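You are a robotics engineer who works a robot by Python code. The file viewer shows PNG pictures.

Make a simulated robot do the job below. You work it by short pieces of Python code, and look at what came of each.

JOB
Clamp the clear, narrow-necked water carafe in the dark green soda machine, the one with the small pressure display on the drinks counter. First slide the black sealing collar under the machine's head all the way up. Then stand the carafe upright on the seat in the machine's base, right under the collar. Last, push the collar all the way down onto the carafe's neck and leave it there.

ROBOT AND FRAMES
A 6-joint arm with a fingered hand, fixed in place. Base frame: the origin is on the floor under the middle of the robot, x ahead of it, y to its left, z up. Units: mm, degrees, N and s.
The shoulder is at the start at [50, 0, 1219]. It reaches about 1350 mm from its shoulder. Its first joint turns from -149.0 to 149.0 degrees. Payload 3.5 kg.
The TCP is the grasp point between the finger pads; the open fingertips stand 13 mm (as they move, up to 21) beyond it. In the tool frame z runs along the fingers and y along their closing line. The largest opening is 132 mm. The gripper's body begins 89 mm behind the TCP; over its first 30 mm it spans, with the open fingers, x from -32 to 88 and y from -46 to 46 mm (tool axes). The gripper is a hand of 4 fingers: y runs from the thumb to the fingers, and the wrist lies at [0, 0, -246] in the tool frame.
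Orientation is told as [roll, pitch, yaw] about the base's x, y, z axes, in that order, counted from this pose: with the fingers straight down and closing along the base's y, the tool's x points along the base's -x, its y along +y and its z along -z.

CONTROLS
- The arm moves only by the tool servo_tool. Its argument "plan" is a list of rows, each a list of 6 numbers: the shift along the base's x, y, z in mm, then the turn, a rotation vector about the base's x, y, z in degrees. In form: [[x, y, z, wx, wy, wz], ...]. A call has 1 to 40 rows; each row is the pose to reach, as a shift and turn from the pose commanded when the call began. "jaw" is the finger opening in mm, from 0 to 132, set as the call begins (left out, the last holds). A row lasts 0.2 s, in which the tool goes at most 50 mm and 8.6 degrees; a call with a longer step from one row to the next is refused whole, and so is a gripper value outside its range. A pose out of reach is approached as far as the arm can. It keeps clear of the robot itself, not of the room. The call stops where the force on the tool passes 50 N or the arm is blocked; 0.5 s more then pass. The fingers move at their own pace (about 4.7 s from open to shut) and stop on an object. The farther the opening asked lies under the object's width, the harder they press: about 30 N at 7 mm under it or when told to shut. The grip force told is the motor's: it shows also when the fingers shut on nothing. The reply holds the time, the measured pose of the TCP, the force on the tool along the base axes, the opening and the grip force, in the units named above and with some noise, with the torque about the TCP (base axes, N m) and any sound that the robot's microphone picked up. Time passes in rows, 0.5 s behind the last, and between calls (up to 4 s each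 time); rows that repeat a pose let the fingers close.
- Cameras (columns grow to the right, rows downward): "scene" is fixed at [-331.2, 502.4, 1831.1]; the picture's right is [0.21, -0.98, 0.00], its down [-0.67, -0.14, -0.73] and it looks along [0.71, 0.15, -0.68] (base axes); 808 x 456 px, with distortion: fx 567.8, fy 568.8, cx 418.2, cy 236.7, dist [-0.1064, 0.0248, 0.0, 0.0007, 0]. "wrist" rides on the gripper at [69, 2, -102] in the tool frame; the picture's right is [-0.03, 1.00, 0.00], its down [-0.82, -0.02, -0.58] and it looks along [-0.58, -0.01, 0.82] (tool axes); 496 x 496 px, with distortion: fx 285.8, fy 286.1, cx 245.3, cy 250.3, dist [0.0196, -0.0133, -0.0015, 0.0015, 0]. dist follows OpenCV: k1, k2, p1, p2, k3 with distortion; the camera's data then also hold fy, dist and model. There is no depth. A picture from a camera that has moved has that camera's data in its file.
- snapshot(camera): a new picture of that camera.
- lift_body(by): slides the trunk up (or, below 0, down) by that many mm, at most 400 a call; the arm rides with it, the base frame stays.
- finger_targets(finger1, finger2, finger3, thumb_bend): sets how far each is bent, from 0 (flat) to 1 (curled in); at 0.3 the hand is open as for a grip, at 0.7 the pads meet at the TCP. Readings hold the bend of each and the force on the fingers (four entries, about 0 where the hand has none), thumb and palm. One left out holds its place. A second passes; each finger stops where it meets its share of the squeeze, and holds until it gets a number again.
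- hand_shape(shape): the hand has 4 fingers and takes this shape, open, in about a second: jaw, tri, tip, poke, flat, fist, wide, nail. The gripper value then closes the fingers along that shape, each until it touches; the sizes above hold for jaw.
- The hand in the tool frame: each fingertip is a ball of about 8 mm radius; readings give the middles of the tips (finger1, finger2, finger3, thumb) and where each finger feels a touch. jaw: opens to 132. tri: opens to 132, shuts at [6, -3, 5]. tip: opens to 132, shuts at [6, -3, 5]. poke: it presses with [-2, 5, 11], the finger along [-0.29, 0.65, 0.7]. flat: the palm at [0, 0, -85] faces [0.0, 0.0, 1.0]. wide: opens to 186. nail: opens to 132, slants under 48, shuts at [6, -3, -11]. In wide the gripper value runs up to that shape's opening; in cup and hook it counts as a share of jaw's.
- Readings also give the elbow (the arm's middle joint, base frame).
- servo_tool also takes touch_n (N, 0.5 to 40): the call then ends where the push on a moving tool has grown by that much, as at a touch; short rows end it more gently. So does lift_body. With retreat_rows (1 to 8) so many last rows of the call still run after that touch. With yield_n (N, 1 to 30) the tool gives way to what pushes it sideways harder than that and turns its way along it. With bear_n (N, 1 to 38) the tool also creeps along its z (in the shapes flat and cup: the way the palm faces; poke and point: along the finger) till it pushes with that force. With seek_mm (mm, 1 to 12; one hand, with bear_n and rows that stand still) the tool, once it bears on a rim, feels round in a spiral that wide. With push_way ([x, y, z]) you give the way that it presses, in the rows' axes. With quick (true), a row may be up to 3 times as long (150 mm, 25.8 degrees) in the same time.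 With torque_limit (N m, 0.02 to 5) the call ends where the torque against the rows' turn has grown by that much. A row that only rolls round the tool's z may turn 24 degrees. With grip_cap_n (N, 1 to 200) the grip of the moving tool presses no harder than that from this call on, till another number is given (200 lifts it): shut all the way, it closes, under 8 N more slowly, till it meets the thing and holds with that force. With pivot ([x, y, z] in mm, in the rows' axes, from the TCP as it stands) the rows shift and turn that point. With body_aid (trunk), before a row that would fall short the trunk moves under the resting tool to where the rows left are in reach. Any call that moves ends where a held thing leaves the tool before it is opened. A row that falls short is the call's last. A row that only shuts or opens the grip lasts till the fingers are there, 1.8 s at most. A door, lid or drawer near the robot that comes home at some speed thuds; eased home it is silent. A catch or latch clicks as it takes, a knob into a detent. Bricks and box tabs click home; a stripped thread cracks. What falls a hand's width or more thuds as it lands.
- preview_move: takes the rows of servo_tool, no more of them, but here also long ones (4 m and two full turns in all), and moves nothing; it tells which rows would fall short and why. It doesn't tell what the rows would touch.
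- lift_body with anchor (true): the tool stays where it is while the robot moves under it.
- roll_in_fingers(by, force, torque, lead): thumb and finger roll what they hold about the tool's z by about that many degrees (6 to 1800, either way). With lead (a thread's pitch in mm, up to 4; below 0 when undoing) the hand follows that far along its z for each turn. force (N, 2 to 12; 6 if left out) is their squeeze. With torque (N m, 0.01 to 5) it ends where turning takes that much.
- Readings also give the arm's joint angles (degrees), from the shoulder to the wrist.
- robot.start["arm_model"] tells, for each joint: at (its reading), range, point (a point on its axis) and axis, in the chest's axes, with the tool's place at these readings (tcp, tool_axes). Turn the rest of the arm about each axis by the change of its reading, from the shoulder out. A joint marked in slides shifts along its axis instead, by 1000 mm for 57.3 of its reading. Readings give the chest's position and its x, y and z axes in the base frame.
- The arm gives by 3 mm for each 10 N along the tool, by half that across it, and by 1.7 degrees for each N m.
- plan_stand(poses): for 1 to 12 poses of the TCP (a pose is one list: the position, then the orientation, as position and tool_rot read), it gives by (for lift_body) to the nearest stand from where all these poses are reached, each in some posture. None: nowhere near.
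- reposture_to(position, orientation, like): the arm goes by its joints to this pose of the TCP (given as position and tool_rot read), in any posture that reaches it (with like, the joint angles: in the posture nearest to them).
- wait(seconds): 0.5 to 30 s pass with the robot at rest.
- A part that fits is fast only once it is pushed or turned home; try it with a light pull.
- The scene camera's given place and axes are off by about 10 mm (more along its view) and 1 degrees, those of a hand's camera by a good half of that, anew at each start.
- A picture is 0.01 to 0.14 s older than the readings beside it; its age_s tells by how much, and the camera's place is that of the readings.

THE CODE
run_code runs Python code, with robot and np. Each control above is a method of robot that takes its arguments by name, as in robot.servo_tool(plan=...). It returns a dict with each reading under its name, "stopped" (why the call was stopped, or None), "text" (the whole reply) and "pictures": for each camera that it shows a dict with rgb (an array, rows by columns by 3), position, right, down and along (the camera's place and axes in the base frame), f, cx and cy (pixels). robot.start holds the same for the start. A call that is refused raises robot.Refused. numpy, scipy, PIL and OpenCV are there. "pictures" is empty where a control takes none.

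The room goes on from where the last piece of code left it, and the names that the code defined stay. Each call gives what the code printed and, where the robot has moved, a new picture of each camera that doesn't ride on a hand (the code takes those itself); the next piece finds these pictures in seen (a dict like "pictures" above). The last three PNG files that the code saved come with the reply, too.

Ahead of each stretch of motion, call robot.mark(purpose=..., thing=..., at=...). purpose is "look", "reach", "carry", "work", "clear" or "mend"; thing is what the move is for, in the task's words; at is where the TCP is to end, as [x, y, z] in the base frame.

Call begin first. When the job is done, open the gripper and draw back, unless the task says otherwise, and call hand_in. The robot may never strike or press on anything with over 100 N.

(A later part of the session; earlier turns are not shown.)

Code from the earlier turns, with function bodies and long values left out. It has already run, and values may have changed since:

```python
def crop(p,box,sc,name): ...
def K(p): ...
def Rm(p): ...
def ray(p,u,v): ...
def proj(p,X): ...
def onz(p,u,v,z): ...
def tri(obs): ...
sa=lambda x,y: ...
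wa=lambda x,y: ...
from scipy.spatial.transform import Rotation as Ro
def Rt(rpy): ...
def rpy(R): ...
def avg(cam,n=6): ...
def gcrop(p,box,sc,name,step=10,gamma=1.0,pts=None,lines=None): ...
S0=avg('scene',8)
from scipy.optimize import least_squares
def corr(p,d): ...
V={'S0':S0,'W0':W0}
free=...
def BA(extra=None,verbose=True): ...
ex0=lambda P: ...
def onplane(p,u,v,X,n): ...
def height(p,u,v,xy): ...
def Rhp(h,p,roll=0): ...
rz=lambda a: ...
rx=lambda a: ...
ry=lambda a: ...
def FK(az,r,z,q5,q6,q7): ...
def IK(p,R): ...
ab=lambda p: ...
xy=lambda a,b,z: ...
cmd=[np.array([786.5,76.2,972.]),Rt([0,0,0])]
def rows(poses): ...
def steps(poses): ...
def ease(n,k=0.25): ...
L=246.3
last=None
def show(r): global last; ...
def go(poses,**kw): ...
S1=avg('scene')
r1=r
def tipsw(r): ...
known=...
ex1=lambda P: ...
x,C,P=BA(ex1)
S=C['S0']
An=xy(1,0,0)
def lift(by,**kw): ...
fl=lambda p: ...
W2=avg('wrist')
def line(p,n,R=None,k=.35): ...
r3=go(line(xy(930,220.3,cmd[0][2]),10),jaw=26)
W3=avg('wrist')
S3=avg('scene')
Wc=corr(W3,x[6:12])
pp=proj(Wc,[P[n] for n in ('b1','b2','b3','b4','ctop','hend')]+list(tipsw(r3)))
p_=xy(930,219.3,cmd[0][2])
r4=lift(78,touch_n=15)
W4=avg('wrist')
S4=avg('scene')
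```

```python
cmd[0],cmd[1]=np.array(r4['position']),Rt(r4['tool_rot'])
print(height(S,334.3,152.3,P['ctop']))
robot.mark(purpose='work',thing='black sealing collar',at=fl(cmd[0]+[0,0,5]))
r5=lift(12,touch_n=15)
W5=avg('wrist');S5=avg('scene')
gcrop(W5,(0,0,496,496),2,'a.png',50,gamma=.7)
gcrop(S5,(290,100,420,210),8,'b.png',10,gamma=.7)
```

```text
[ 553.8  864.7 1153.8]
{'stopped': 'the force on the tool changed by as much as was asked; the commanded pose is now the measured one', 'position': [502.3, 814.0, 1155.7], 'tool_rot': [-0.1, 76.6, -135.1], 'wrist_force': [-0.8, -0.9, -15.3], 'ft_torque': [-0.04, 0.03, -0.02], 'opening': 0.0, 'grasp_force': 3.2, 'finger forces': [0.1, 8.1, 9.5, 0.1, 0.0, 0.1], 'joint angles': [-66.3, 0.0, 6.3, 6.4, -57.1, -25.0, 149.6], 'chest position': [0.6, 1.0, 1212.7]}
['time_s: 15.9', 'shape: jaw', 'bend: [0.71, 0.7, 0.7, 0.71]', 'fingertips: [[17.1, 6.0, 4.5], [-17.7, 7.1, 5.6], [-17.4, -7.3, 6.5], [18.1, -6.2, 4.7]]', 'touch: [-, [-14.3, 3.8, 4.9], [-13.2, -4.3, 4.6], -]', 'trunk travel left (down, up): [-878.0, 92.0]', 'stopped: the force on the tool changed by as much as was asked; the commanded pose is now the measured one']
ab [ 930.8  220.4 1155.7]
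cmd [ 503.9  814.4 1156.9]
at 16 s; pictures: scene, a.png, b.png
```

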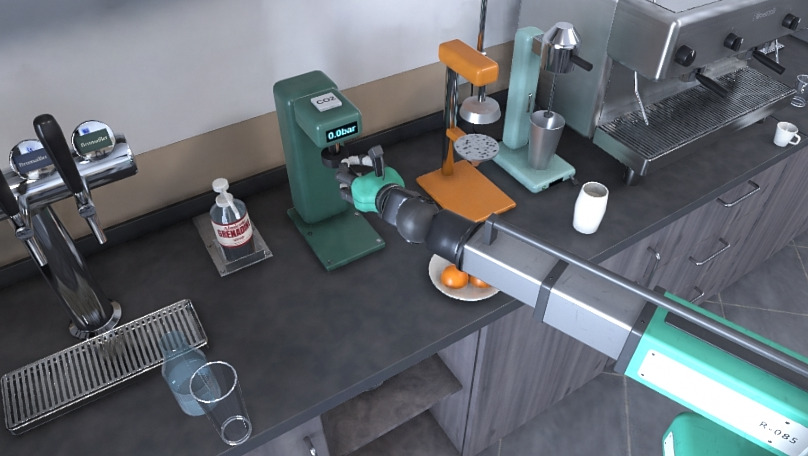

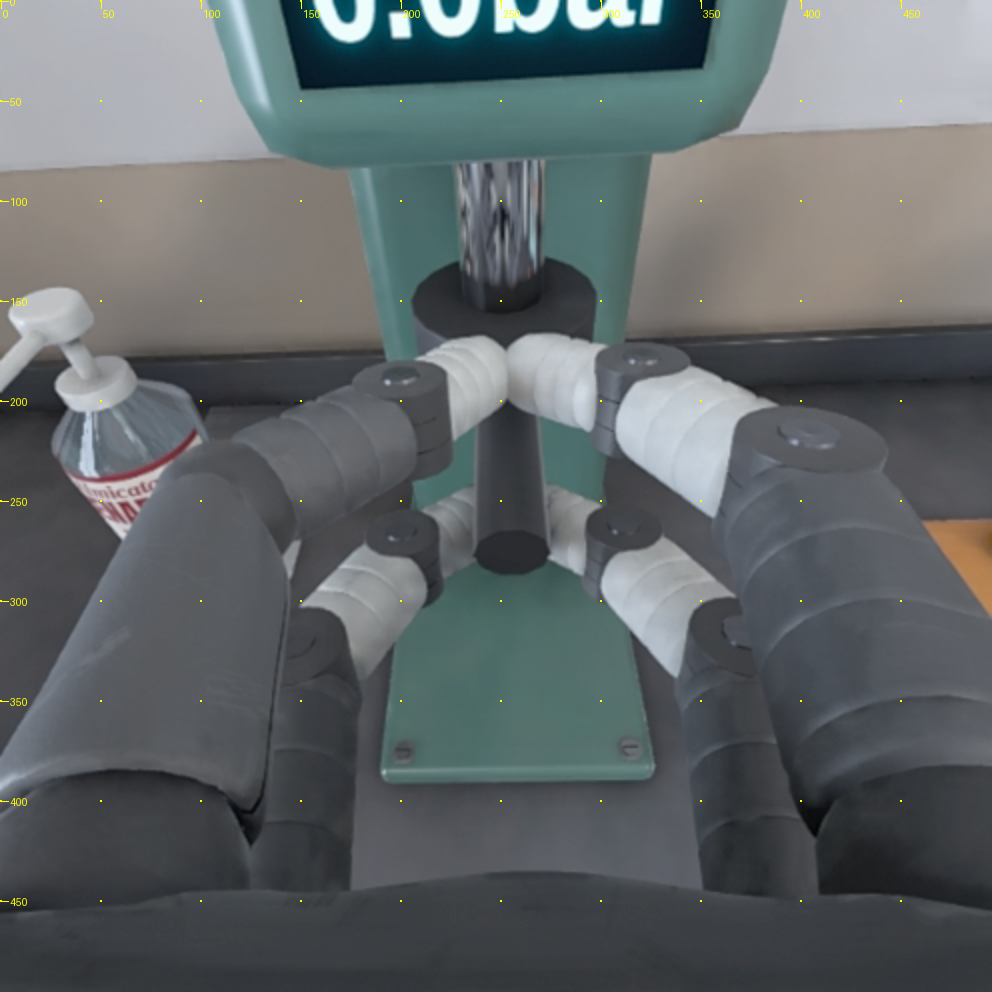

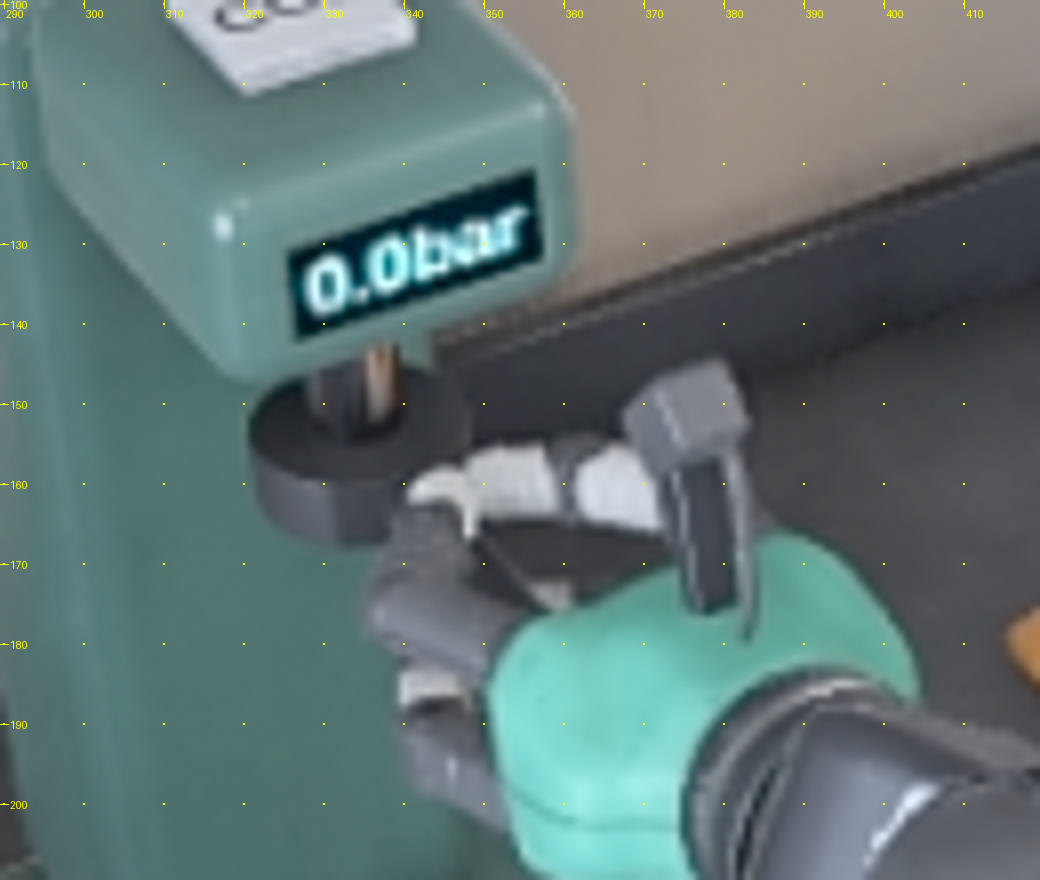

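```python
cmd[0]=np.array(r5['position'])
V['W4']=W4
for n,uv in dict(b1=(209.3,218.1),b2=(290.3,215.2),b3=(299.1,270.8),b4=(202.1,273.1),ctop=(242.6,70.2),hend=(241.8,128.4)).items(): free[n].append(('W2',uv))
for n,uv in dict(ctop=(253.7,137),hend=(257.5,263.2)).items(): free[n].append(('W3',uv))
for n,uv in dict(b3=(314.7,373),b4=(201.2,375),d1=(149.3,41.3),d2=(352.3,30)).items(): free[n].append(('W4',uv))
for X,w_ in zip(tipsw(r3),[(303.5,184.5),(297,257.5),(212.5,260),(203.5,188.5)]): known.append(('W3',X,w_,2.))
x,C,P=BA(ex1,False)
for n in ('b1','b2','b3','b4','d1','d2','ctop','hend'):print(n,ab(P[n]),[proj(C[v],P[n])[0]-uv for v,uv in free[n]])
S=C['S0']
# counter height: syrup plate corner and juicer base corner
print('plate corner',tri([(S,272.5,255),(C['W1'],157,248)]))
print('base bottom',ab(onplane(C['W2'],250,287.3,xy(941.5,220,0),An)),'top',ab(onplane(C['W2'],250,280,xy(941.5,220,0),An)))
gcrop(S0,(0,100,280,350),4,'a.png',20,gamma=.8)
```

```text
[ 4.82  6.23  4.17 -0.82 -0.04 -0.41 -3.79  7.26 -0.06  0.55 -0.49  0.67] 22.50981183124559
b1 [1059.4  282.3  916.6] [array([-0. , -0.4]), array([-0.3,  0.3]), array([ 0.2, -0.1])]
b2 [1059.8  158.   916.6] [array([0.1, 0.3]), array([-0.1,  0. ]), array([ 0.1, -0.3])]
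b3 [952.1 158.3 916.6] [array([0.2, 0.1]), array([0.1, 0.3]), array([ 0.3, -0.3]), array([-0.4, -0.1])]
b4 [952.8 282.7 916.6] [array([ 0. , -0.3]), array([0.2, 0.5]), array([ 0.5, -0.1]), array([-0.6, -0.2])]
d1 [ 956.5  253.3 1217.4] [array([-0.1,  0.2]), array([-0.2, -0.5]), array([0.1, 0.2])]
d2 [ 956.8  187.9 1217.5] [array([-0.2, -0.3]), array([ 0.2, -0.7]), array([-0.1,  0.5])]
ctop [1004.3  220.3 1128.7] [array([-0.2,  0.3]), array([-0.1,  0.8]), array([ 0.2, -0.3]), array([-0. , -0.3])]
hend [ 914.1  221.1 1120.9] [array([-0.3, -0.2]), array([-0.1,  1.1]), array([ 0.1, -0.6]), array([ 0. , -0.2])]
plate corner (array([ 479. , 1015.4,  898.1]), [array([-0.1, -0.1]), array([0. , 0.2])])
base bottom [941.5 222.1 897.7] top [941.5 221.6 913.8]
at 16 s; pictures: a.png
```

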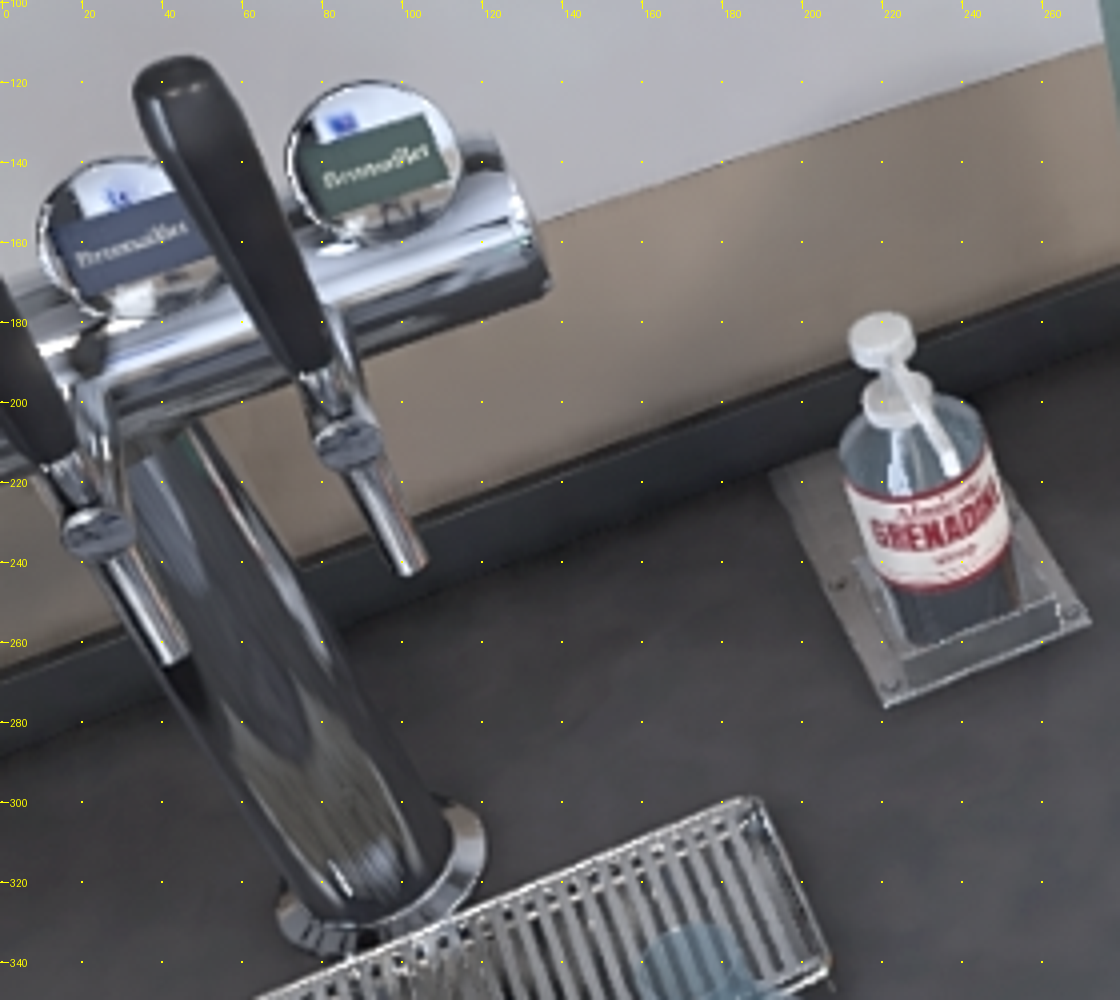

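```python
ZC=895
sp=tri([(S,237.5,218),(C['W1'],42,169)]);print('spout',sp,ab(sp[0]))
sh=tri([(S,220,182),(C['W1'],73,112)]);print('pump',sh,ab(sh[0]))
for n,q in dict(trayR=(206,342),trayL=(9,430),trayRB=(188,299)).items(): X=onz(S,*q,ZC+20);print(n,X,ab(X))
X=onz(S,95,318,ZC+5);print('tower',X,ab(X))
for a_ in (920,950,980): X=onplane(S,103,242,xy(a_,0,0),An);print('nozzle',X,ab(X))
def circ(c,r,z,n=48): t=np.linspace(0,2*np.pi,n+1); return np.c_[c[0]+r*np.cos(t),c[1]+r*np.sin(t),np.full(n+1,z)]
def fitc(p,uvs,z):
    Q=np.array([onz(p,*q,z)[:2] for q in uvs]); o=least_squares(lambda c:np.linalg.norm(Q-c[:2],axis=1)-c[2],np.r_[Q.mean(0),30]); return o.x
cb=fitc(S,[(182,409.5),(187,414),(195,415.7),(203,414),(210,410),(216,404),(220,397),(220,390)],ZC);print('carafe',cb,ab(cb))
for z in (1060,1070,1080): print(z,fitc(S,[(158.5,344),(161,337),(167,332),(175,330),(182,332.5),(184.5,337),(173,350)],z))
gb=fitc(S,[(221,432),(226,420),(238,415),(248,420),(251.3,429),(245,440),(233,444.8),(224,441)],ZC+3);print('glass',gb)
for z in (1040,1050,1060): print(z,fitc(S,[(189.3,385),(197,369.5),(218,360.6),(232,366),(236.7,378),(229,393),(208,402.3),(194,397)],z))
Ls=[proj(S,circ(cb,r_,ZC+h)) for r_,h in [(cb[2],0),(cb[2],120),(20,150),(20,175)]]
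gcrop(S0,(145,320,265,456),8,'c.png',gamma=.8,lines=Ls)
gcrop(S1,(330,160,808,456),3,'a.png',50,gamma=.8)
```

```text
spout (array([ 394.9, 1019.2, 1086.4]), [array([-0.1, -0.7]), array([-0. ,  1.4])]) [ 999.9  441.5 1086.4]
pump (array([ 468.8, 1090. , 1105.6]), [array([-0. , -0.1]), array([-0. ,  0.3])]) [1102.3  439.3 1105.6]
trayR [ 210.7 1040.9  915. ] [885. 587. 915.]
trayL [ -54.  1304.3  915. ] [884.1 960.5 915. ]
trayRB [ 302.3 1130.8  915. ] [1013.3  585.9  915. ]
tower [ 217.8 1312.7  900. ] [1082.2  774.2  900. ]
nozzle [ 175.  1126.  1204.7] [ 920.   672.5 1204.7]
nozzle [ 194.  1149.5 1181.6] [ 950.   675.7 1181.6]
nozzle [ 212.9 1173.  1158.4] [ 980.   678.9 1158.4]
carafe [ 106.1 1006.7   38.4] [786.8 636.8  38.4]
1060 [ 113.4 1013.    21.3]
1070 [ 107.5 1006.2   21. ]
1080 [101.7 999.5  20.7]
glass [ 60.1 910.4  27.7]
1040 [ 69.4 919.4  38. ]
1050 [ 64.3 914.1  37.6]
1060 [ 59.2 908.7  37.1]
at 16 s; pictures: c.png, a.png
```

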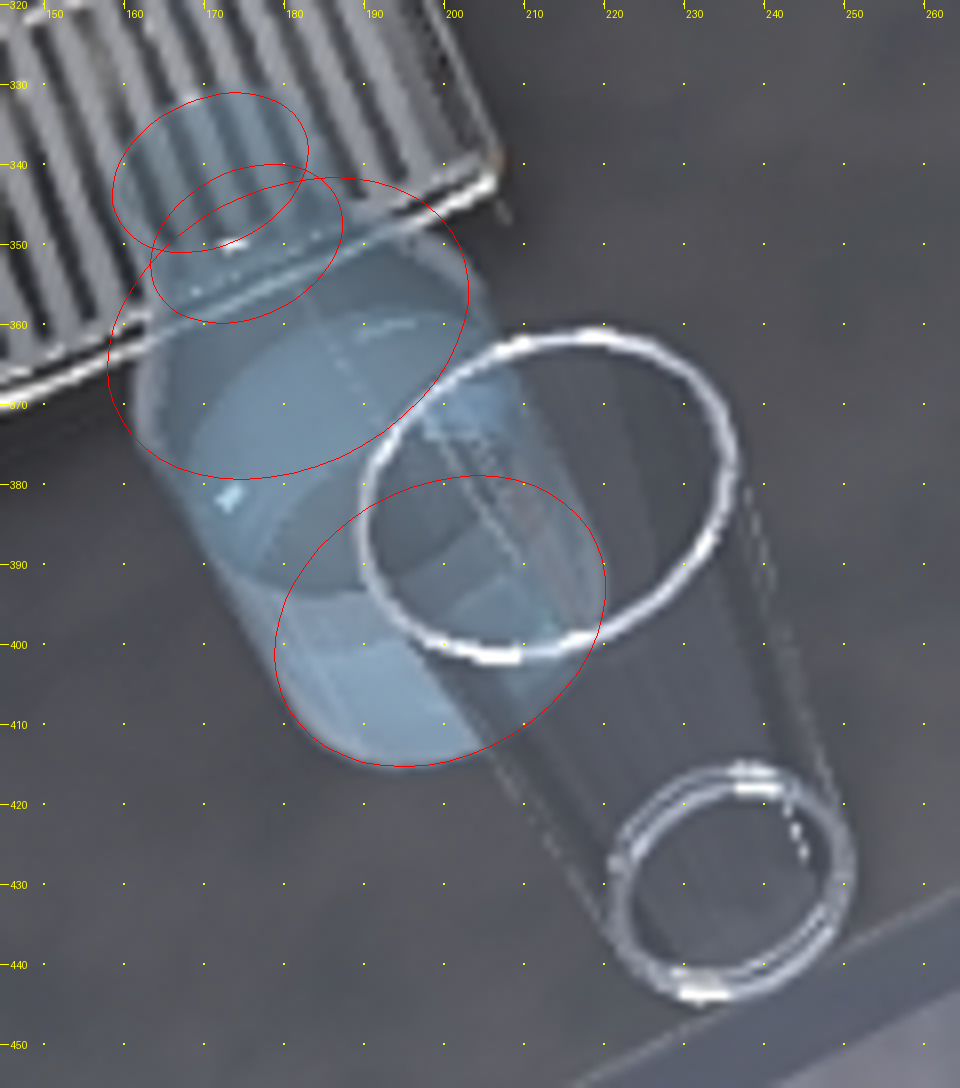

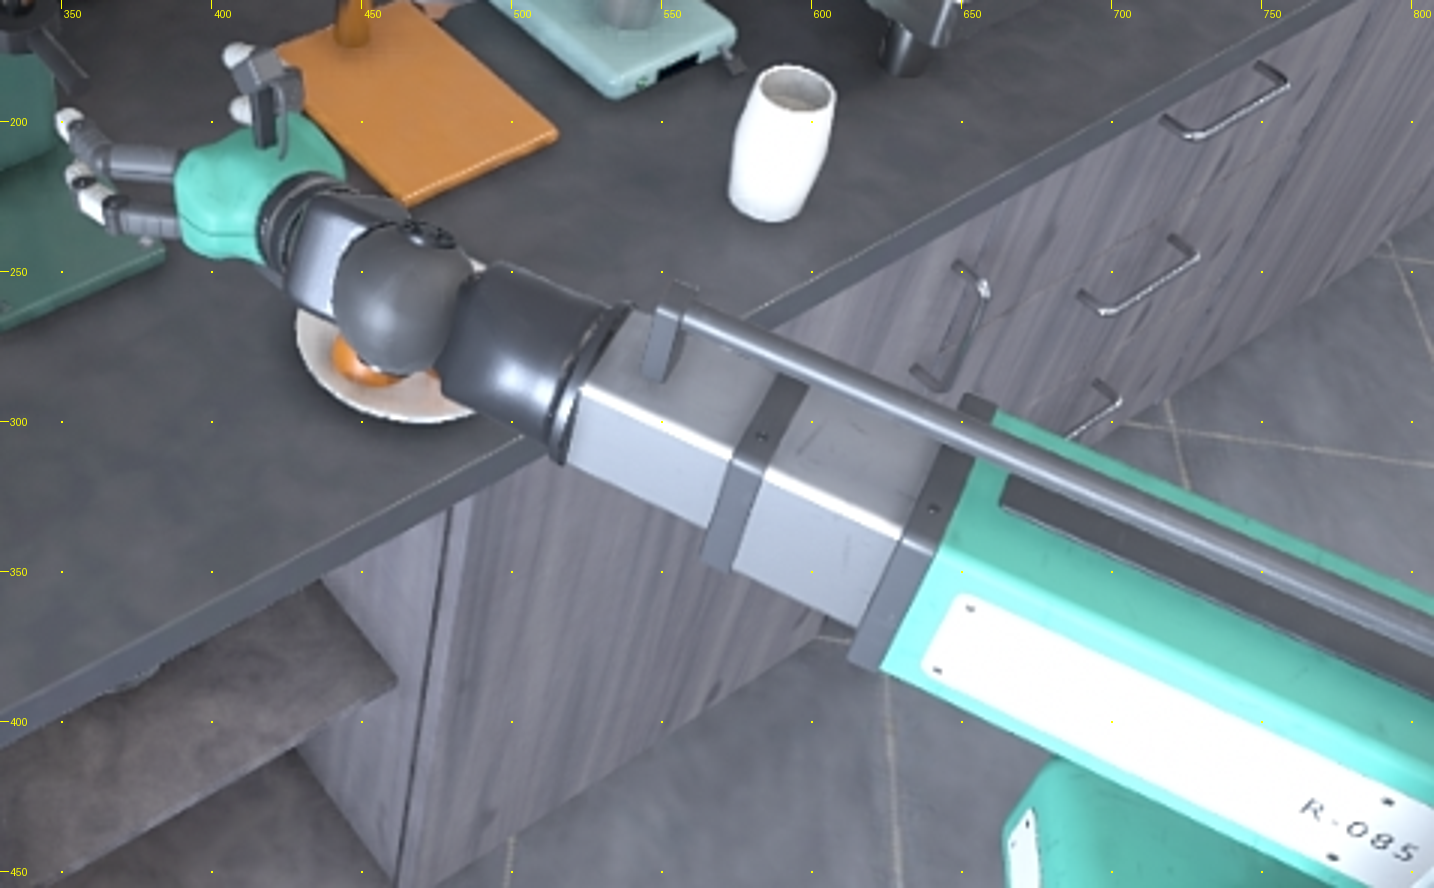

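```python
def intool(p,r,u,v,xp):
    R=Rt(r['tool_rot']);o=np.array(r['position'])
    return R.T@(onplane(p,u,v,o+R[:,0]*xp,R[:,0])-o)
print('132',intool(C['W0'],robot.start,472.5,179.5,27),intool(C['W0'],robot.start,433,270,-9),intool(C['W0'],robot.start,43,195,27),intool(C['W0'],robot.start,85,279,-9))
print('98',intool(C['W1'],r1,451,180,27),intool(C['W1'],r1,416,270,-9),intool(C['W1'],r1,75,196,27),intool(C['W1'],r1,100,278,-9))
print('0',intool(C['W4'],r4,321,179,27),intool(C['W4'],r4,404,216,28))
print('scene98 thumb',[intool(S,r1,*q,18) for q in [(352.6,199.8),(356,205),(363,214),(390,215)]],'f3',[intool(S,r1,*q,xp) for q,xp in [((357,220.3),-9),((367.5,226.5),-8)]])
wc=np.array(r1['position'])-L*Rt(r1['tool_rot'])[:,2]; print(proj(S,wc),np.linalg.norm(wc-S['position'])/568)
gcrop(S1,(380,170,560,330),6,'a.png',10,gamma=.7,pts=proj(S,wc))
```

```text
132 [ 27.   70.3 -18.2] [ -9.   69.1 -19.4] [ 27.  -70.3 -17.5] [ -9.  -68.7 -18.5]
98 [ 27.   62.  -14.8] [ -9.   60.8 -16.3] [ 27.  -61.4 -16.5] [ -9.  -65.4 -15.6]
0 [ 27.   21.5 -13. ] [ 28.   35.7 -42.4]
scene98 thumb [array([ 18. , -57.2,   5.9]), array([ 18. , -61.2, -15.5]), array([ 18. , -66.3, -52.1]), array([ 18. , -33.6, -87.2])] f3 [array([ -9. , -66.5, -19.5]), array([ -8. , -62.7, -52.6])]
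[[463.8 258. ]] 1.4885007409254218
at 16 s; pictures: a.png
```

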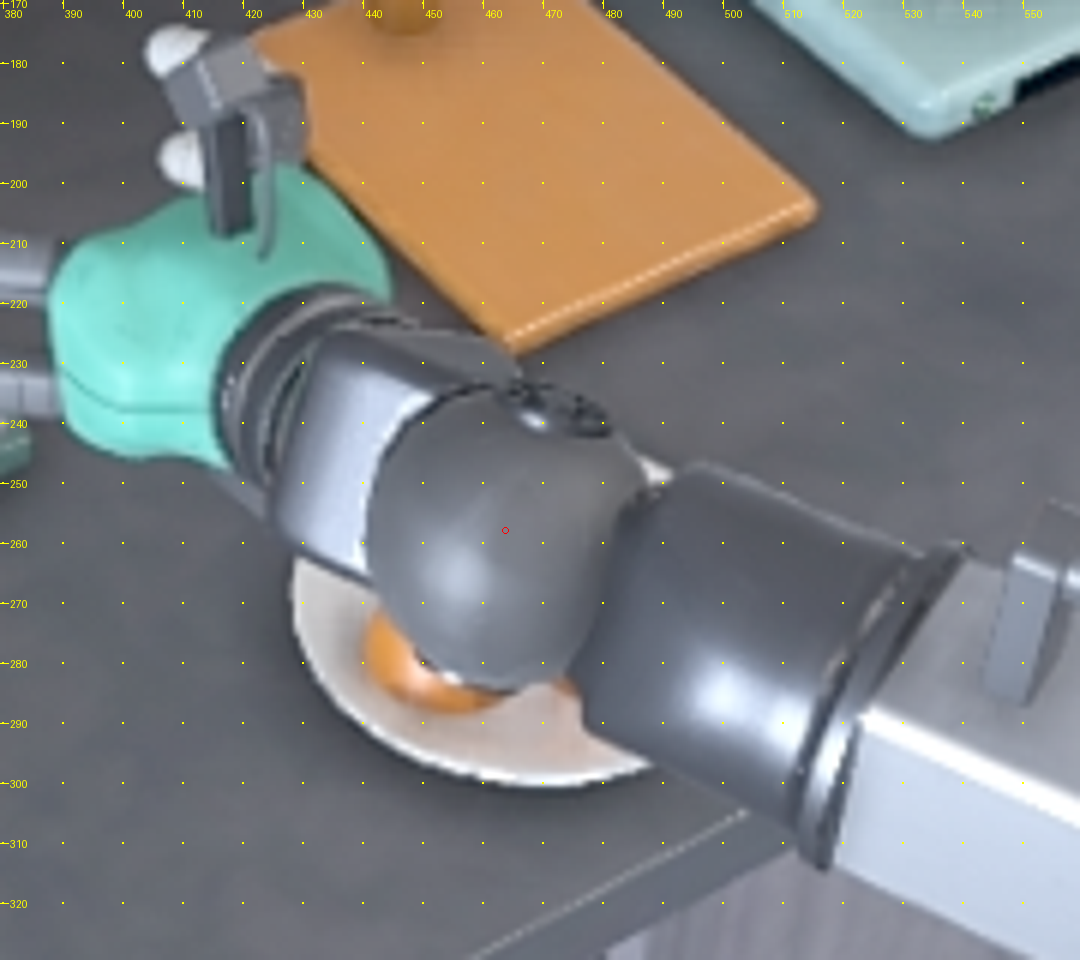

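```python
from scipy.interpolate import PchipInterpolator, CubicSpline
def seg(a,b,r,n=12): return [np.r_[np.array(a,float)+(np.array(b,float)-a)*t,r] for t in np.linspace(0,1,n)]
def body(p,R,op,held=None):
    T=lambda v:p+R@np.array(v,float); o=[]
    y0=op/2+8;y1=21.5+op*.412;y2=36+op*.29
    for sx in(18,-18):
        for sy in(1,-1):
            o+=seg(T([sx,sy*y0,5]),T([sx,sy*y1,-16]),8.5,4)+seg(T([sx,sy*y1,-16]),T([sx,sy*y2,-50]),10,5)+seg(T([sx,sy*y2,-50]),T([sx,sy*30,-92]),11,5)
            o+=seg(T([sx*.6,sy*24,-105]),T([sx*.6,sy*20,-130]),24,2)
    o+=seg(T([30,0,-110]),T([72,0,-108]),20,3)+seg(T([0,0,-140]),T([0,0,-246]),40,6)
    w=T([0,0,-L]); o+=seg(w,[50,0,w[2]],48,50)[3:]
    if held is not None: o+=seg(T(held)+[0,0,-20],T(held)+[0,0,40],39,4)+seg(T(held)+[0,0,60],T(held)+[0,0,100],22,3)
    return np.array(o)
OB={'glass':np.array([[gb[0],gb[1],ZC+h,28+h*9/163] for h in range(10,160,5)]),
'syrup':np.array(seg(sp[0],sh[0],10)+seg(sh[0]-[0,0,80],sh[0]-[0,0,200],50)),
'handle':np.array(seg(xy(920,220.5,1146),xy(1004,220.5,1146),8.5)+[np.r_[xy(1004,220.5,1150),28]]),
'head':np.array([np.r_[xy(a,b,z),12] for a in np.arange(968,1070,12) for b in np.linspace(188,253,7) for z in(1213,1230,1250)]),
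'column':np.array([np.r_[xy(1090,b,z),15] for b in np.linspace(180,260,7) for z in range(920,1260,15)]),
'tap':np.array(seg([194,1150,1160],[194,1150,1420],45)),
'bowl':np.array([[520,568,895,85]]),
'carafe':np.array([[cb[0],cb[1],ZC+h,38.5 if h<=105 else max(21,38.5-(h-105)*.5)] for h in range(10,170,5)])}
def clear(poses,op,held=None,skip=()):
    out={}
    for i,(p,R) in enumerate(poses):
        b=body(p,R,op[i] if hasattr(op,'__len__') else op,held)
        for k,o in OB.items():
            if k in skip: continue
            d=(np.linalg.norm(b[:,None,:3]-o[None,:,:3],axis=2)-b[:,None,3]-o[None,:,3]).min()
            if k not in out or d<out[k][0]: out[k]=(round(float(d),1),i)
    return out
def flow(wps,zw,mm=35,deg=5.5,dq=14,k=.2):
    wps=np.array(wps,float)  # a,b,theta,pitch
    u=np.r_[0,np.cumsum(np.linalg.norm(np.diff(wps,axis=0)*[1,1,3,3],axis=1))]; f=PchipInterpolator(u,wps)
    def pose(t):
        a,b,th,pt=f(t); R=Rhp(45+th,pt); return xy(a,b,zw+L*R[2,2]),R
    U=np.linspace(0,u[-1],300); Q=[pose(t) for t in U]; J=np.array([IK(*q) for q in Q])
    c=[np.linalg.norm([np.linalg.norm(b[0]-a[0])/mm,np.degrees(Ro.from_matrix(b[1]@a[1].T).magnitude())/deg,np.abs(J[i+1,3:]-J[i,3:]).max()/dq],4) for i,(a,b) in enumerate(zip(Q,Q[1:]))]
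    c=np.r_[0,np.cumsum(c)]; n=int(np.ceil(c[-1]/(1-k)))
    return [pose(np.interp(s*c[-1],c,U)) for s in ease(n,k)]
zw=(cmd[0]-L*cmd[1][:,2])[2];print(zw)
TH=122;PT=15
ca=ab(cb)[:2]; dv=np.array([np.cos(np.radians(TH)),np.sin(np.radians(TH))])
pre=ca-65*dv
path=flow([[*ab(cmd[0])[:2],0,13.3],[890,222,0,13.3],[858,262,10,15],[848,350,35,15],[840,470,76,15],[*pre,TH,PT]],zw)
print(len(path),steps(path))
for p_,R_ in path[::3]+path[-1:]: print(ab(p_),IK(p_,R_))
ops=[min(92,5.6*(i+1)) for i in range(len(path))]
print(clear(path[5:],ops[5:]))
Rg=Rhp(45+TH,PT)
print('down',clear([(xy(*pre,z),Rg) for z in np.linspace(1150,962,20)],92))
print('in',clear([(xy(*(ca-d*dv),962),Rg) for d in np.linspace(65,3,20)],92))
print(robot.preview_move(plan=rows(path))['text'])
```

```text
1211.9428193082547
33 (np.float64(19.776108567457676), np.float64(5.383606095508757))
[ 928.1  220.4 1155.3] [  66.4  701.4 1211.9  -57.   -25.   149.6]
[ 888.9  222.1 1155.3] [  67.8  665.7 1211.9  -58.5  -26.2  151.2]
[ 856.9  266.9 1148.2] [  68.5  641.4 1211.9  -38.3  -19.2  129.9]
[ 851.4  307.7 1148.2] [  67.9  647.3 1211.9   -1.6  -15.    91.6]
[ 848.5  344.3 1148.2] [  67.1  662.8 1211.9   35.9  -18.6   52.7]
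[ 845.2  391.6 1148.2] [  65.9  697.7 1211.9   59.8  -31.    26.5]
[ 842.5  438.3 1148.2] [  65.2  750.4 1211.9   69.   -46.2   14.9]
[ 838.8  481.8 1148.2] [  65.3  814.6 1211.9   72.8  -61.3    8.4]
[ 833.   522.7 1148.2] [  66.3  885.5 1211.9   74.5  -75.8    3.9]
[ 826.3  558.7 1148.2] [  68.   955.1 1211.9   75.   -88.8    0.3]
[ 822.1  578.1 1148.2] [  69.2  994.6 1211.9   74.9  -95.9   -1.6]
[ 821.3  581.7 1148.2] [  69.5 1002.1 1211.9   74.9  -97.3   -2. ]
{'glass': (83.7, 27), 'syrup': (88.7, 27), 'handle': (32.3, 0), 'head': (45.2, 21), 'column': (131.2, 25), 'tap': (48.0, 27), 'bowl': (206.1, 0), 'carafe': (79.8, 27)}
down {'glass': (48.2, 12), 'syrup': (27.4, 12), 'handle': (77.6, 7), 'head': (67.1, 0), 'column': (131.7, 19), 'tap': (47.5, 1), 'bowl': (141.3, 19), 'carafe': (30.5, 19)}
in {'glass': (11.7, 19), 'syrup': (48.2, 7), 'handle': (123.6, 0), 'head': (166.3, 0), 'column': (131.7, 0), 'tap': (126.7, 19), 'bowl': (141.3, 0), 'carafe': (7.0, 17)}
every row is in reach
fingertips at the last pose, as now bent (base frame): [[161.0, 998.0, 1165.0], [169.0, 997.0, 1130.0], [166.0, 984.0, 1130.0], [158.0, 985.0, 1165.0]]
at 16 s; pictures: scene
```

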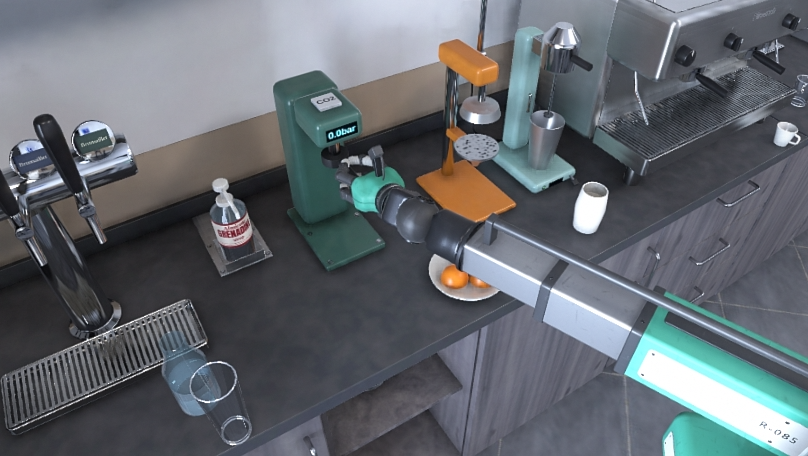

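```python
p_=xy(888,221,cmd[0][2])
robot.mark(purpose='clear',thing='black sealing collar',at=fl(p_))
r=go([(cmd[0].copy(),cmd[1].copy())]*2+line(p_,4),jaw=92)
W6=avg('wrist');r6=r
assert r['stopped'] is None
zw=(cmd[0]-L*cmd[1][:,2])[2]
path=flow([[*ab(cmd[0])[:2],0,13.3],[858,262,10,15],[848,350,35,15],[840,470,76,15],[*pre,TH,PT]],zw,deg=6.5,dq=16)
robot.mark(purpose='reach',thing='water carafe',at=fl(xy(*ca,962)))
r7=go(path,jaw=92)
W7=avg('wrist');S7=avg('scene')
gcrop(W6,(0,0,496,496),2,'a.png',50,gamma=.7)
Wc=corr(W7,x[6:12])
gcrop(W7,(0,0,496,496),2,'b.png',50,gamma=.8,lines=[proj(Wc,circ(cb,r_,ZC+h)) for r_,h in [(cb[2],105),(21,176)]]+[proj(Wc,circ(gb,37,1058))])
```

```text
{'stopped': None, 'position': [469.9, 781.7, 1156.6], 'tool_rot': [-0.2, 77.0, -135.3], 'wrist_force': [0.3, 0.2, 0.6], 'ft_torque': [-0.03, 0.01, -0.03], 'opening': 89.5, 'grasp_force': 0.2, 'finger forces': [0.1, 0.1, 0.0, 0.0, 0.0, 0.0], 'joint angles': [-67.7, 0.0, 5.2, 5.3, -59.0, -26.1, 151.6], 'chest position': [-0.6, -0.1, 1213.1]}
['time_s: 18.7', 'shape: jaw', 'bend: [0.42, 0.42, 0.42, 0.44]', 'fingertips: [[18.5, 53.7, 5.7], [-17.6, 54.0, 4.6], [-18.2, -53.9, 4.7], [17.7, -54.0, 5.0]]', "joints allow a turn about the tool's z of: [20.0, -320.0]", 'trunk travel left (down, up): [-878.0, 92.0]']
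ab [ 885.   220.5 1156.6]
cmd [ 471.6  784.2 1155.7] [  -0.    76.8 -135.2]
{'stopped': None, 'position': [169.5, 988.7, 1149.3], 'tool_rot': [0.1, 75.0, -12.8], 'wrist_force': [-0.1, -0.6, 0.3], 'ft_torque': [0.0, -0.01, 0.02], 'opening': 89.6, 'grasp_force': 0.1, 'finger forces': [0.0, 0.0, 0.0, 0.0, 0.0, 0.0], 'joint angles': [-69.5, 0.0, 14.8, 14.9, 74.9, -97.2, -2.0], 'chest position': [-0.6, -0.1, 1213.1]}
['time_s: 24.4', 'shape: jaw', 'bend: [0.42, 0.42, 0.42, 0.44]', 'fingertips: [[18.5, 53.7, 5.7], [-17.6, 54.0, 4.6], [-18.2, -53.9, 4.7], [17.7, -54.0, 5.0]]', "joints allow a turn about the tool's z of: [170.0, -170.0]", 'trunk travel left (down, up): [-878.0, 92.0]']
ab [ 819.   579.3 1149.3]
cmd [ 169.4  992.  1148.2] [  0.  75. -13.]
at 24 s; pictures: scene, a.png, b.png
```

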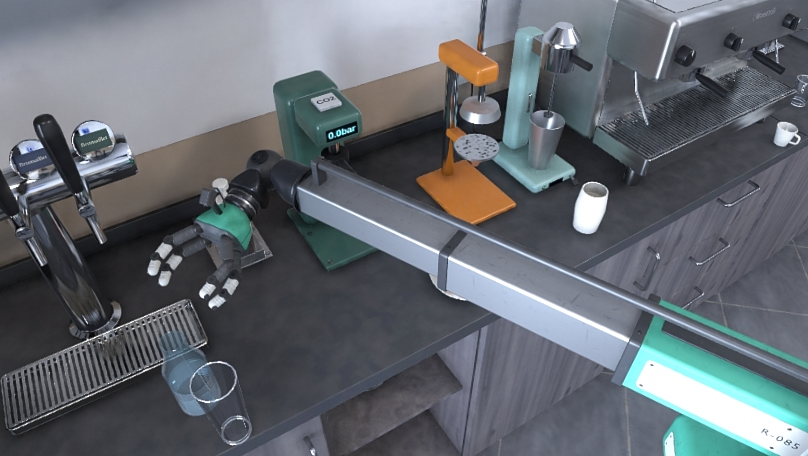

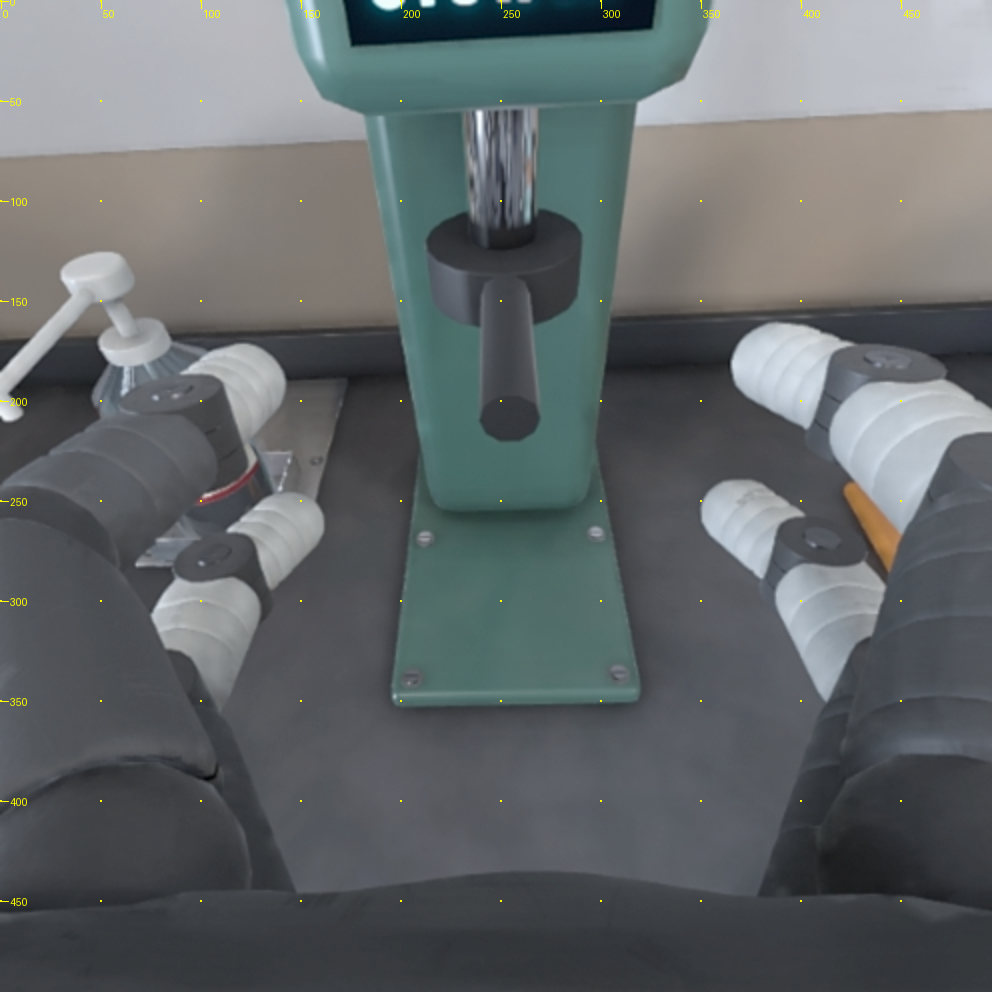

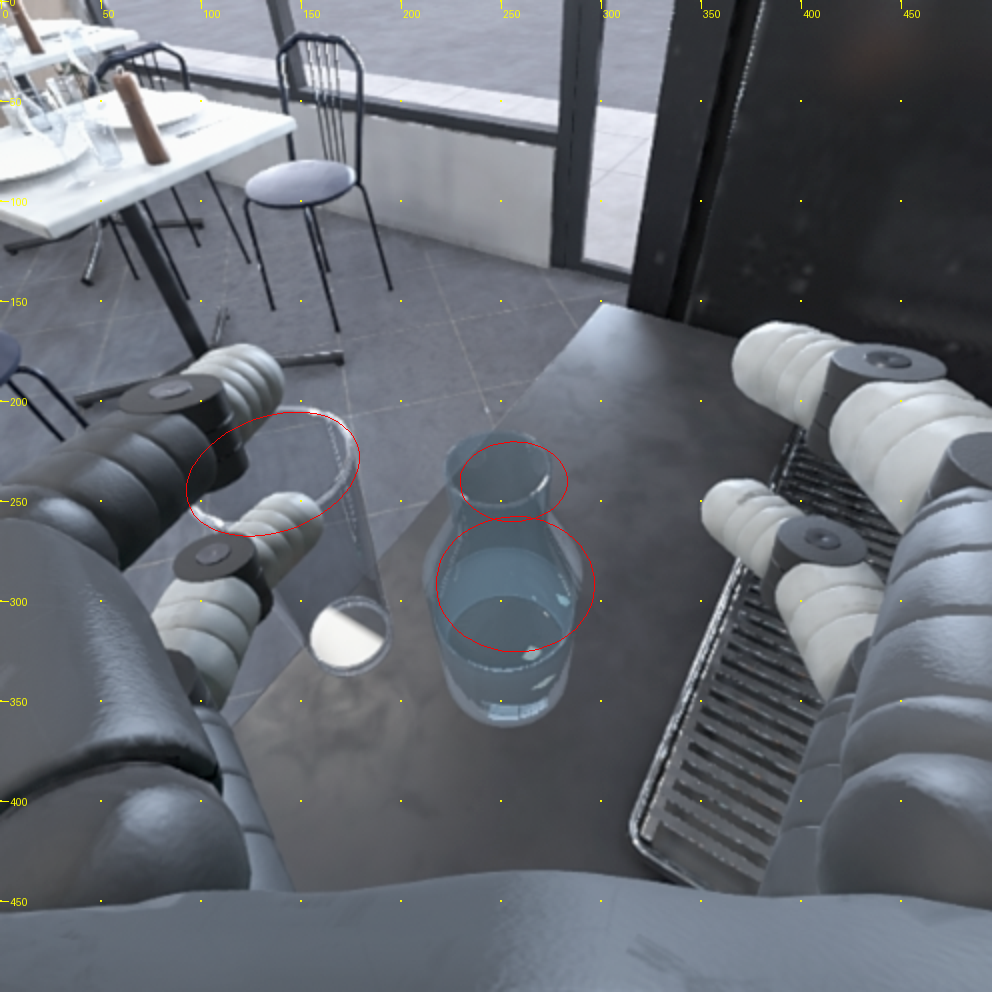

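```python
print('collar top',height(corr(W6,x[6:12]),251,118.5,P['ctop']),'hend',height(corr(W6,x[6:12]),254,208,P['hend']))
gcrop(W7,(80,190,310,375),5,'a.png',10,gamma=.8)
gcrop(S7,(130,130,340,320),5,'b.png',10,gamma=.8,pts=proj(S,tipsw(r7)))
print(r7['chest axes'],proj(S,tipsw(r7)))
```

```text
collar top [ 553.4  867.  1153.4] hend [ 489.2  803.5 1146.2]
[[1.0, 0.0, 0.0], [0.0, 1.0, 0.0], [0.0, 0.0, 1.0]] [[153.6 268.9]
 [164.4 278.9]
 [214.3 301.4]
 [204.9 291.3]]
at 24 s; pictures: a.png, b.png
```

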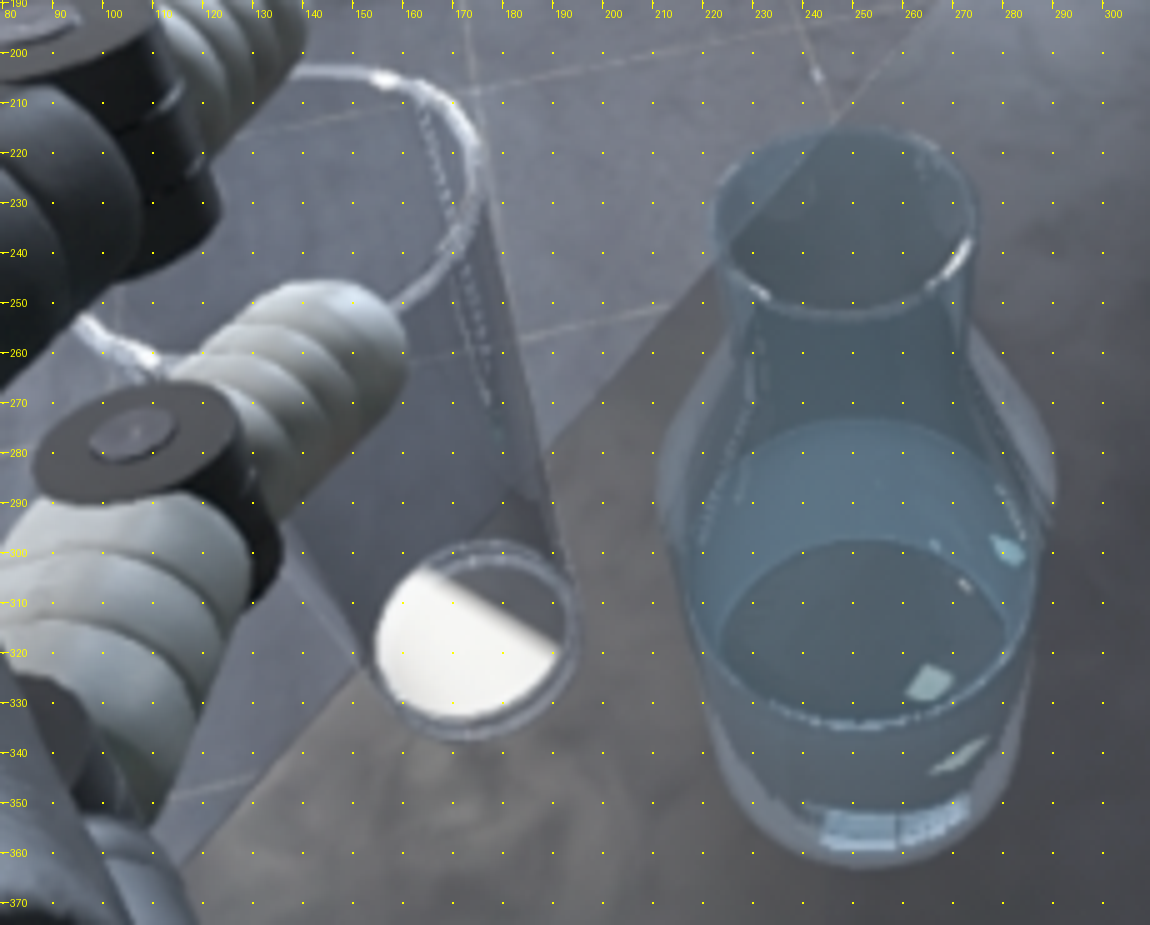

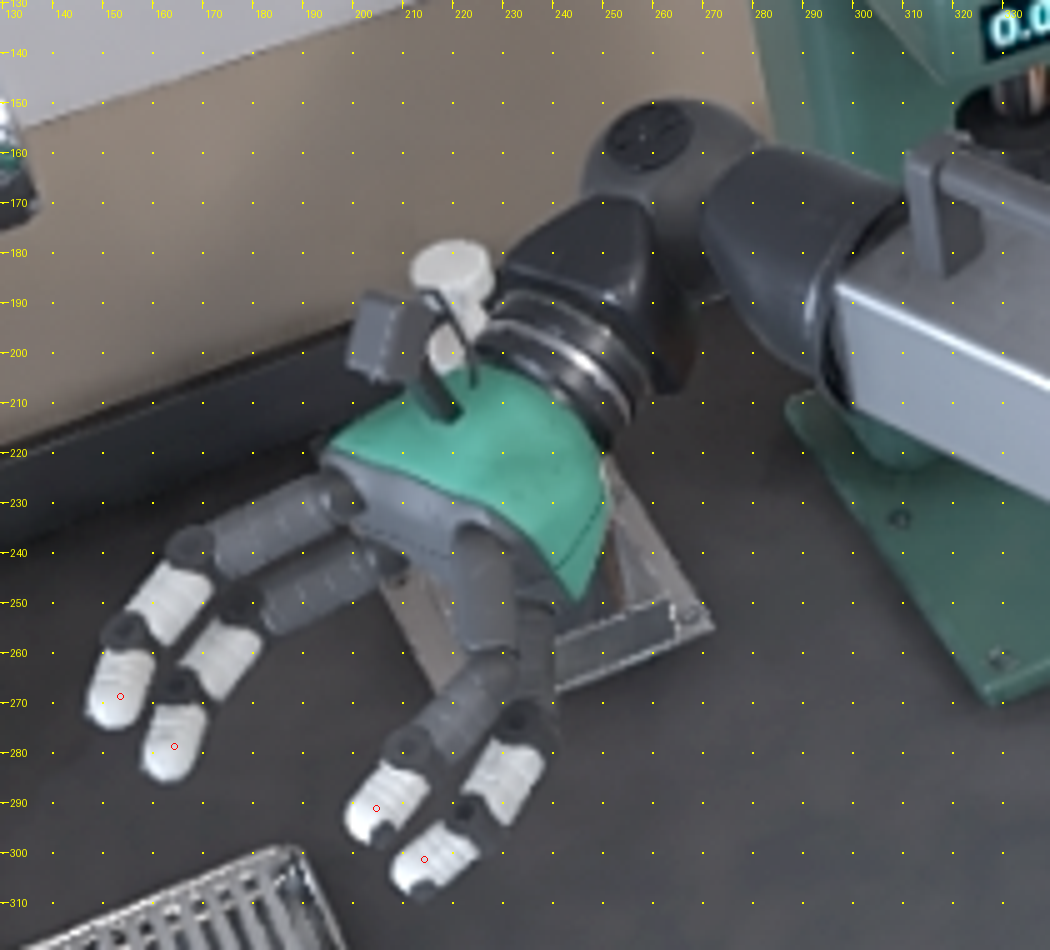

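```python
V['W7']=W7; Wc=corr(W7,x[6:12])
def cpix(p,uvs,z):
    c=fitc(p,uvs,z); print(z,c); return tuple(proj(p,[c[0],c[1],z])[0])
free['ct']=[('S0',cpix(S,[(158.5,344),(161,337),(167,332),(175,330),(182,332.5),(184.5,337),(173,350.7)],1071)),
 ('W7',cpix(Wc,[(222,232),(227,222),(238,216),(250,214.5),(263,217),(272,224),(275,233),(270,246),(259,252),(247,253.5),(232,249.5),(224,241)],1071))]
free['cb']=[('S0',tuple(proj(S,[cb[0],cb[1],ZC])[0])),('W7',cpix(Wc,[(222,336),(226,347),(234,357),(244,362),(254,363),(266,360),(276,352),(282,342)],ZC))]
free['gb']=[('S0',tuple(proj(S,[gb[0],gb[1],ZC+3])[0])),('W7',cpix(Wc,[(154,320),(162,303),(178,297.5),(192,304),(195.5,316),(189,331),(173,338),(159,332)],ZC+3))]
free['gt']=[('S0',cpix(S,[(189.3,385),(197,369.5),(218,360.6),(232,366),(236.7,378),(229,393),(208,402.3),(194,397)],1058)),('W7',cpix(Wc,[(140,202.5),(157,203.7),(170,210),(176,223),(172,239),(160,251),(110,263),(95,255)],1058))]
for X,s_ in zip(tipsw(r7),[(152,270),(163,280.5),(212.8,303.5),(203.5,292.7)]): known.append(('S0',X,s_,1.))
ex2=lambda P:ex1(P)+list(2*(P['ct'][:2]-P['cb'][:2]))+list(2*(P['gt'][:2]-P['gb'][:2]))
x_old=x.copy();P_old=P
x,C,P=BA(ex2,False)
for n in ('b1','b3','ctop','hend','ct','cb','gt','gb'):print(n,P[n],ab(P[n]),[proj(C[v],P[n])[0]-uv for v,uv in free[n]])
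```

```text
1071 [ 106.4 1005.2   21.3]
1071 [  97.7 1002.5   21.5]
895 [ 101.4 1001.1   38.2]
898 [ 56.6 907.8  28.2]
1058 [ 60.2 909.7  37.2]
1058 [ 55.  907.8  37.7]
[ 1.8   4.93  8.78 -0.86  0.1  -0.34 -3.74  7.45 -0.44  0.59 -0.51  0.64] 27.215432911046438
b1 [548.7 947.4 918.1] [1057.9  281.9  918.1] [array([-0.3, -0.2]), array([-0.2,  0.4]), array([ 0.3, -0.1])]
b3 [560.6 784.8 918.1] [951.3 158.5 918.1] [array([0. , 0.2]), array([0.1, 0.2]), array([ 0.4, -0.4]), array([-0.4,  0.1])]
ctop [ 553.4  865.1 1129.4] [1003.   220.4 1129.4] [array([-0.4,  0.4]), array([-0.1,  0.8]), array([ 0.3, -0.4]), array([-0. , -0.3])]
hend [ 489.7  802.3 1121.4] [ 913.5  221.1 1121.4] [array([-0.4, -0.1]), array([-0.1,  1.1]), array([ 0.2, -0.7]), array([-0. , -0.1])]
ct [ 105.  1000.8 1078.7] [ 781.9  633.4 1078.7] [array([-0.4, -0.2]), array([-0.2,  0.2])]
cb [ 105.1 1000.8  903.9] [782.  633.4 903.9] [array([0.6, 0.1]), array([ 0.3, -0.3])]
gt [  60.4  908.9 1062.6] [ 685.4  600.  1062.6] [array([-0.7,  0.1]), array([-0.4,  0.3])]
gb [ 60.4 908.8 904.2] [685.3 600.  904.2] [array([-0.3,  0. ]), array([-0. ,  0.1])]
at 24 s; pictures: none, as the robot has not moved
```

```python
S=C['S0']
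robot.mark(purpose='reach',thing='water carafe',at=[107,1000,965])
r8=lift(-184)
W8=avg('wrist');S8=avg('scene');V['W8']=W8
Wc=corr(W8,x[6:12])
gcrop(W8,(0,0,496,496),2,'a.png',50,gamma=.8,lines=[proj(Wc,circ(P['cb'],r_,P['cb'][2]+h)) for r_,h in [(38.2,0),(38.2,105)]]+[proj(Wc,circ(P['gb'],28,P['gb'][2]))])
gcrop(W8,(150,0,360,330),4,'b.png',20,gamma=.8)
gcrop(S8,(140,260,340,456),5,'c.png',10,gamma=.8,pts=proj(S,tipsw(r8)))
```

```text
{'stopped': None, 'position': [168.8, 990.2, 966.7], 'tool_rot': [0.1, 75.1, -12.9], 'wrist_force': [0.9, 0.2, 0.4], 'ft_torque': [0.02, 0.02, 0.0], 'opening': 89.6, 'grasp_force': 0.1, 'finger forces': [0.0, 0.1, 0.0, 0.0, 0.1, 0.0], 'joint angles': [-69.5, 0.0, 14.8, 14.9, 74.9, -97.2, -2.0], 'chest position': [0.1, -0.9, 1029.0]}
['time_s: 27.0', 'shape: jaw', 'bend: [0.42, 0.42, 0.42, 0.44]', 'fingertips: [[18.5, 53.7, 5.7], [-17.6, 54.0, 4.6], [-18.2, -53.9, 4.7], [17.7, -54.0, 5.0]]', 'trunk travel left (down, up): [-694.0, 276.0]']
ab [819.5 580.8 966.7]
cmd [169.4 992.  964.2]
at 27 s; pictures: scene, a.png, b.png, c.png
```

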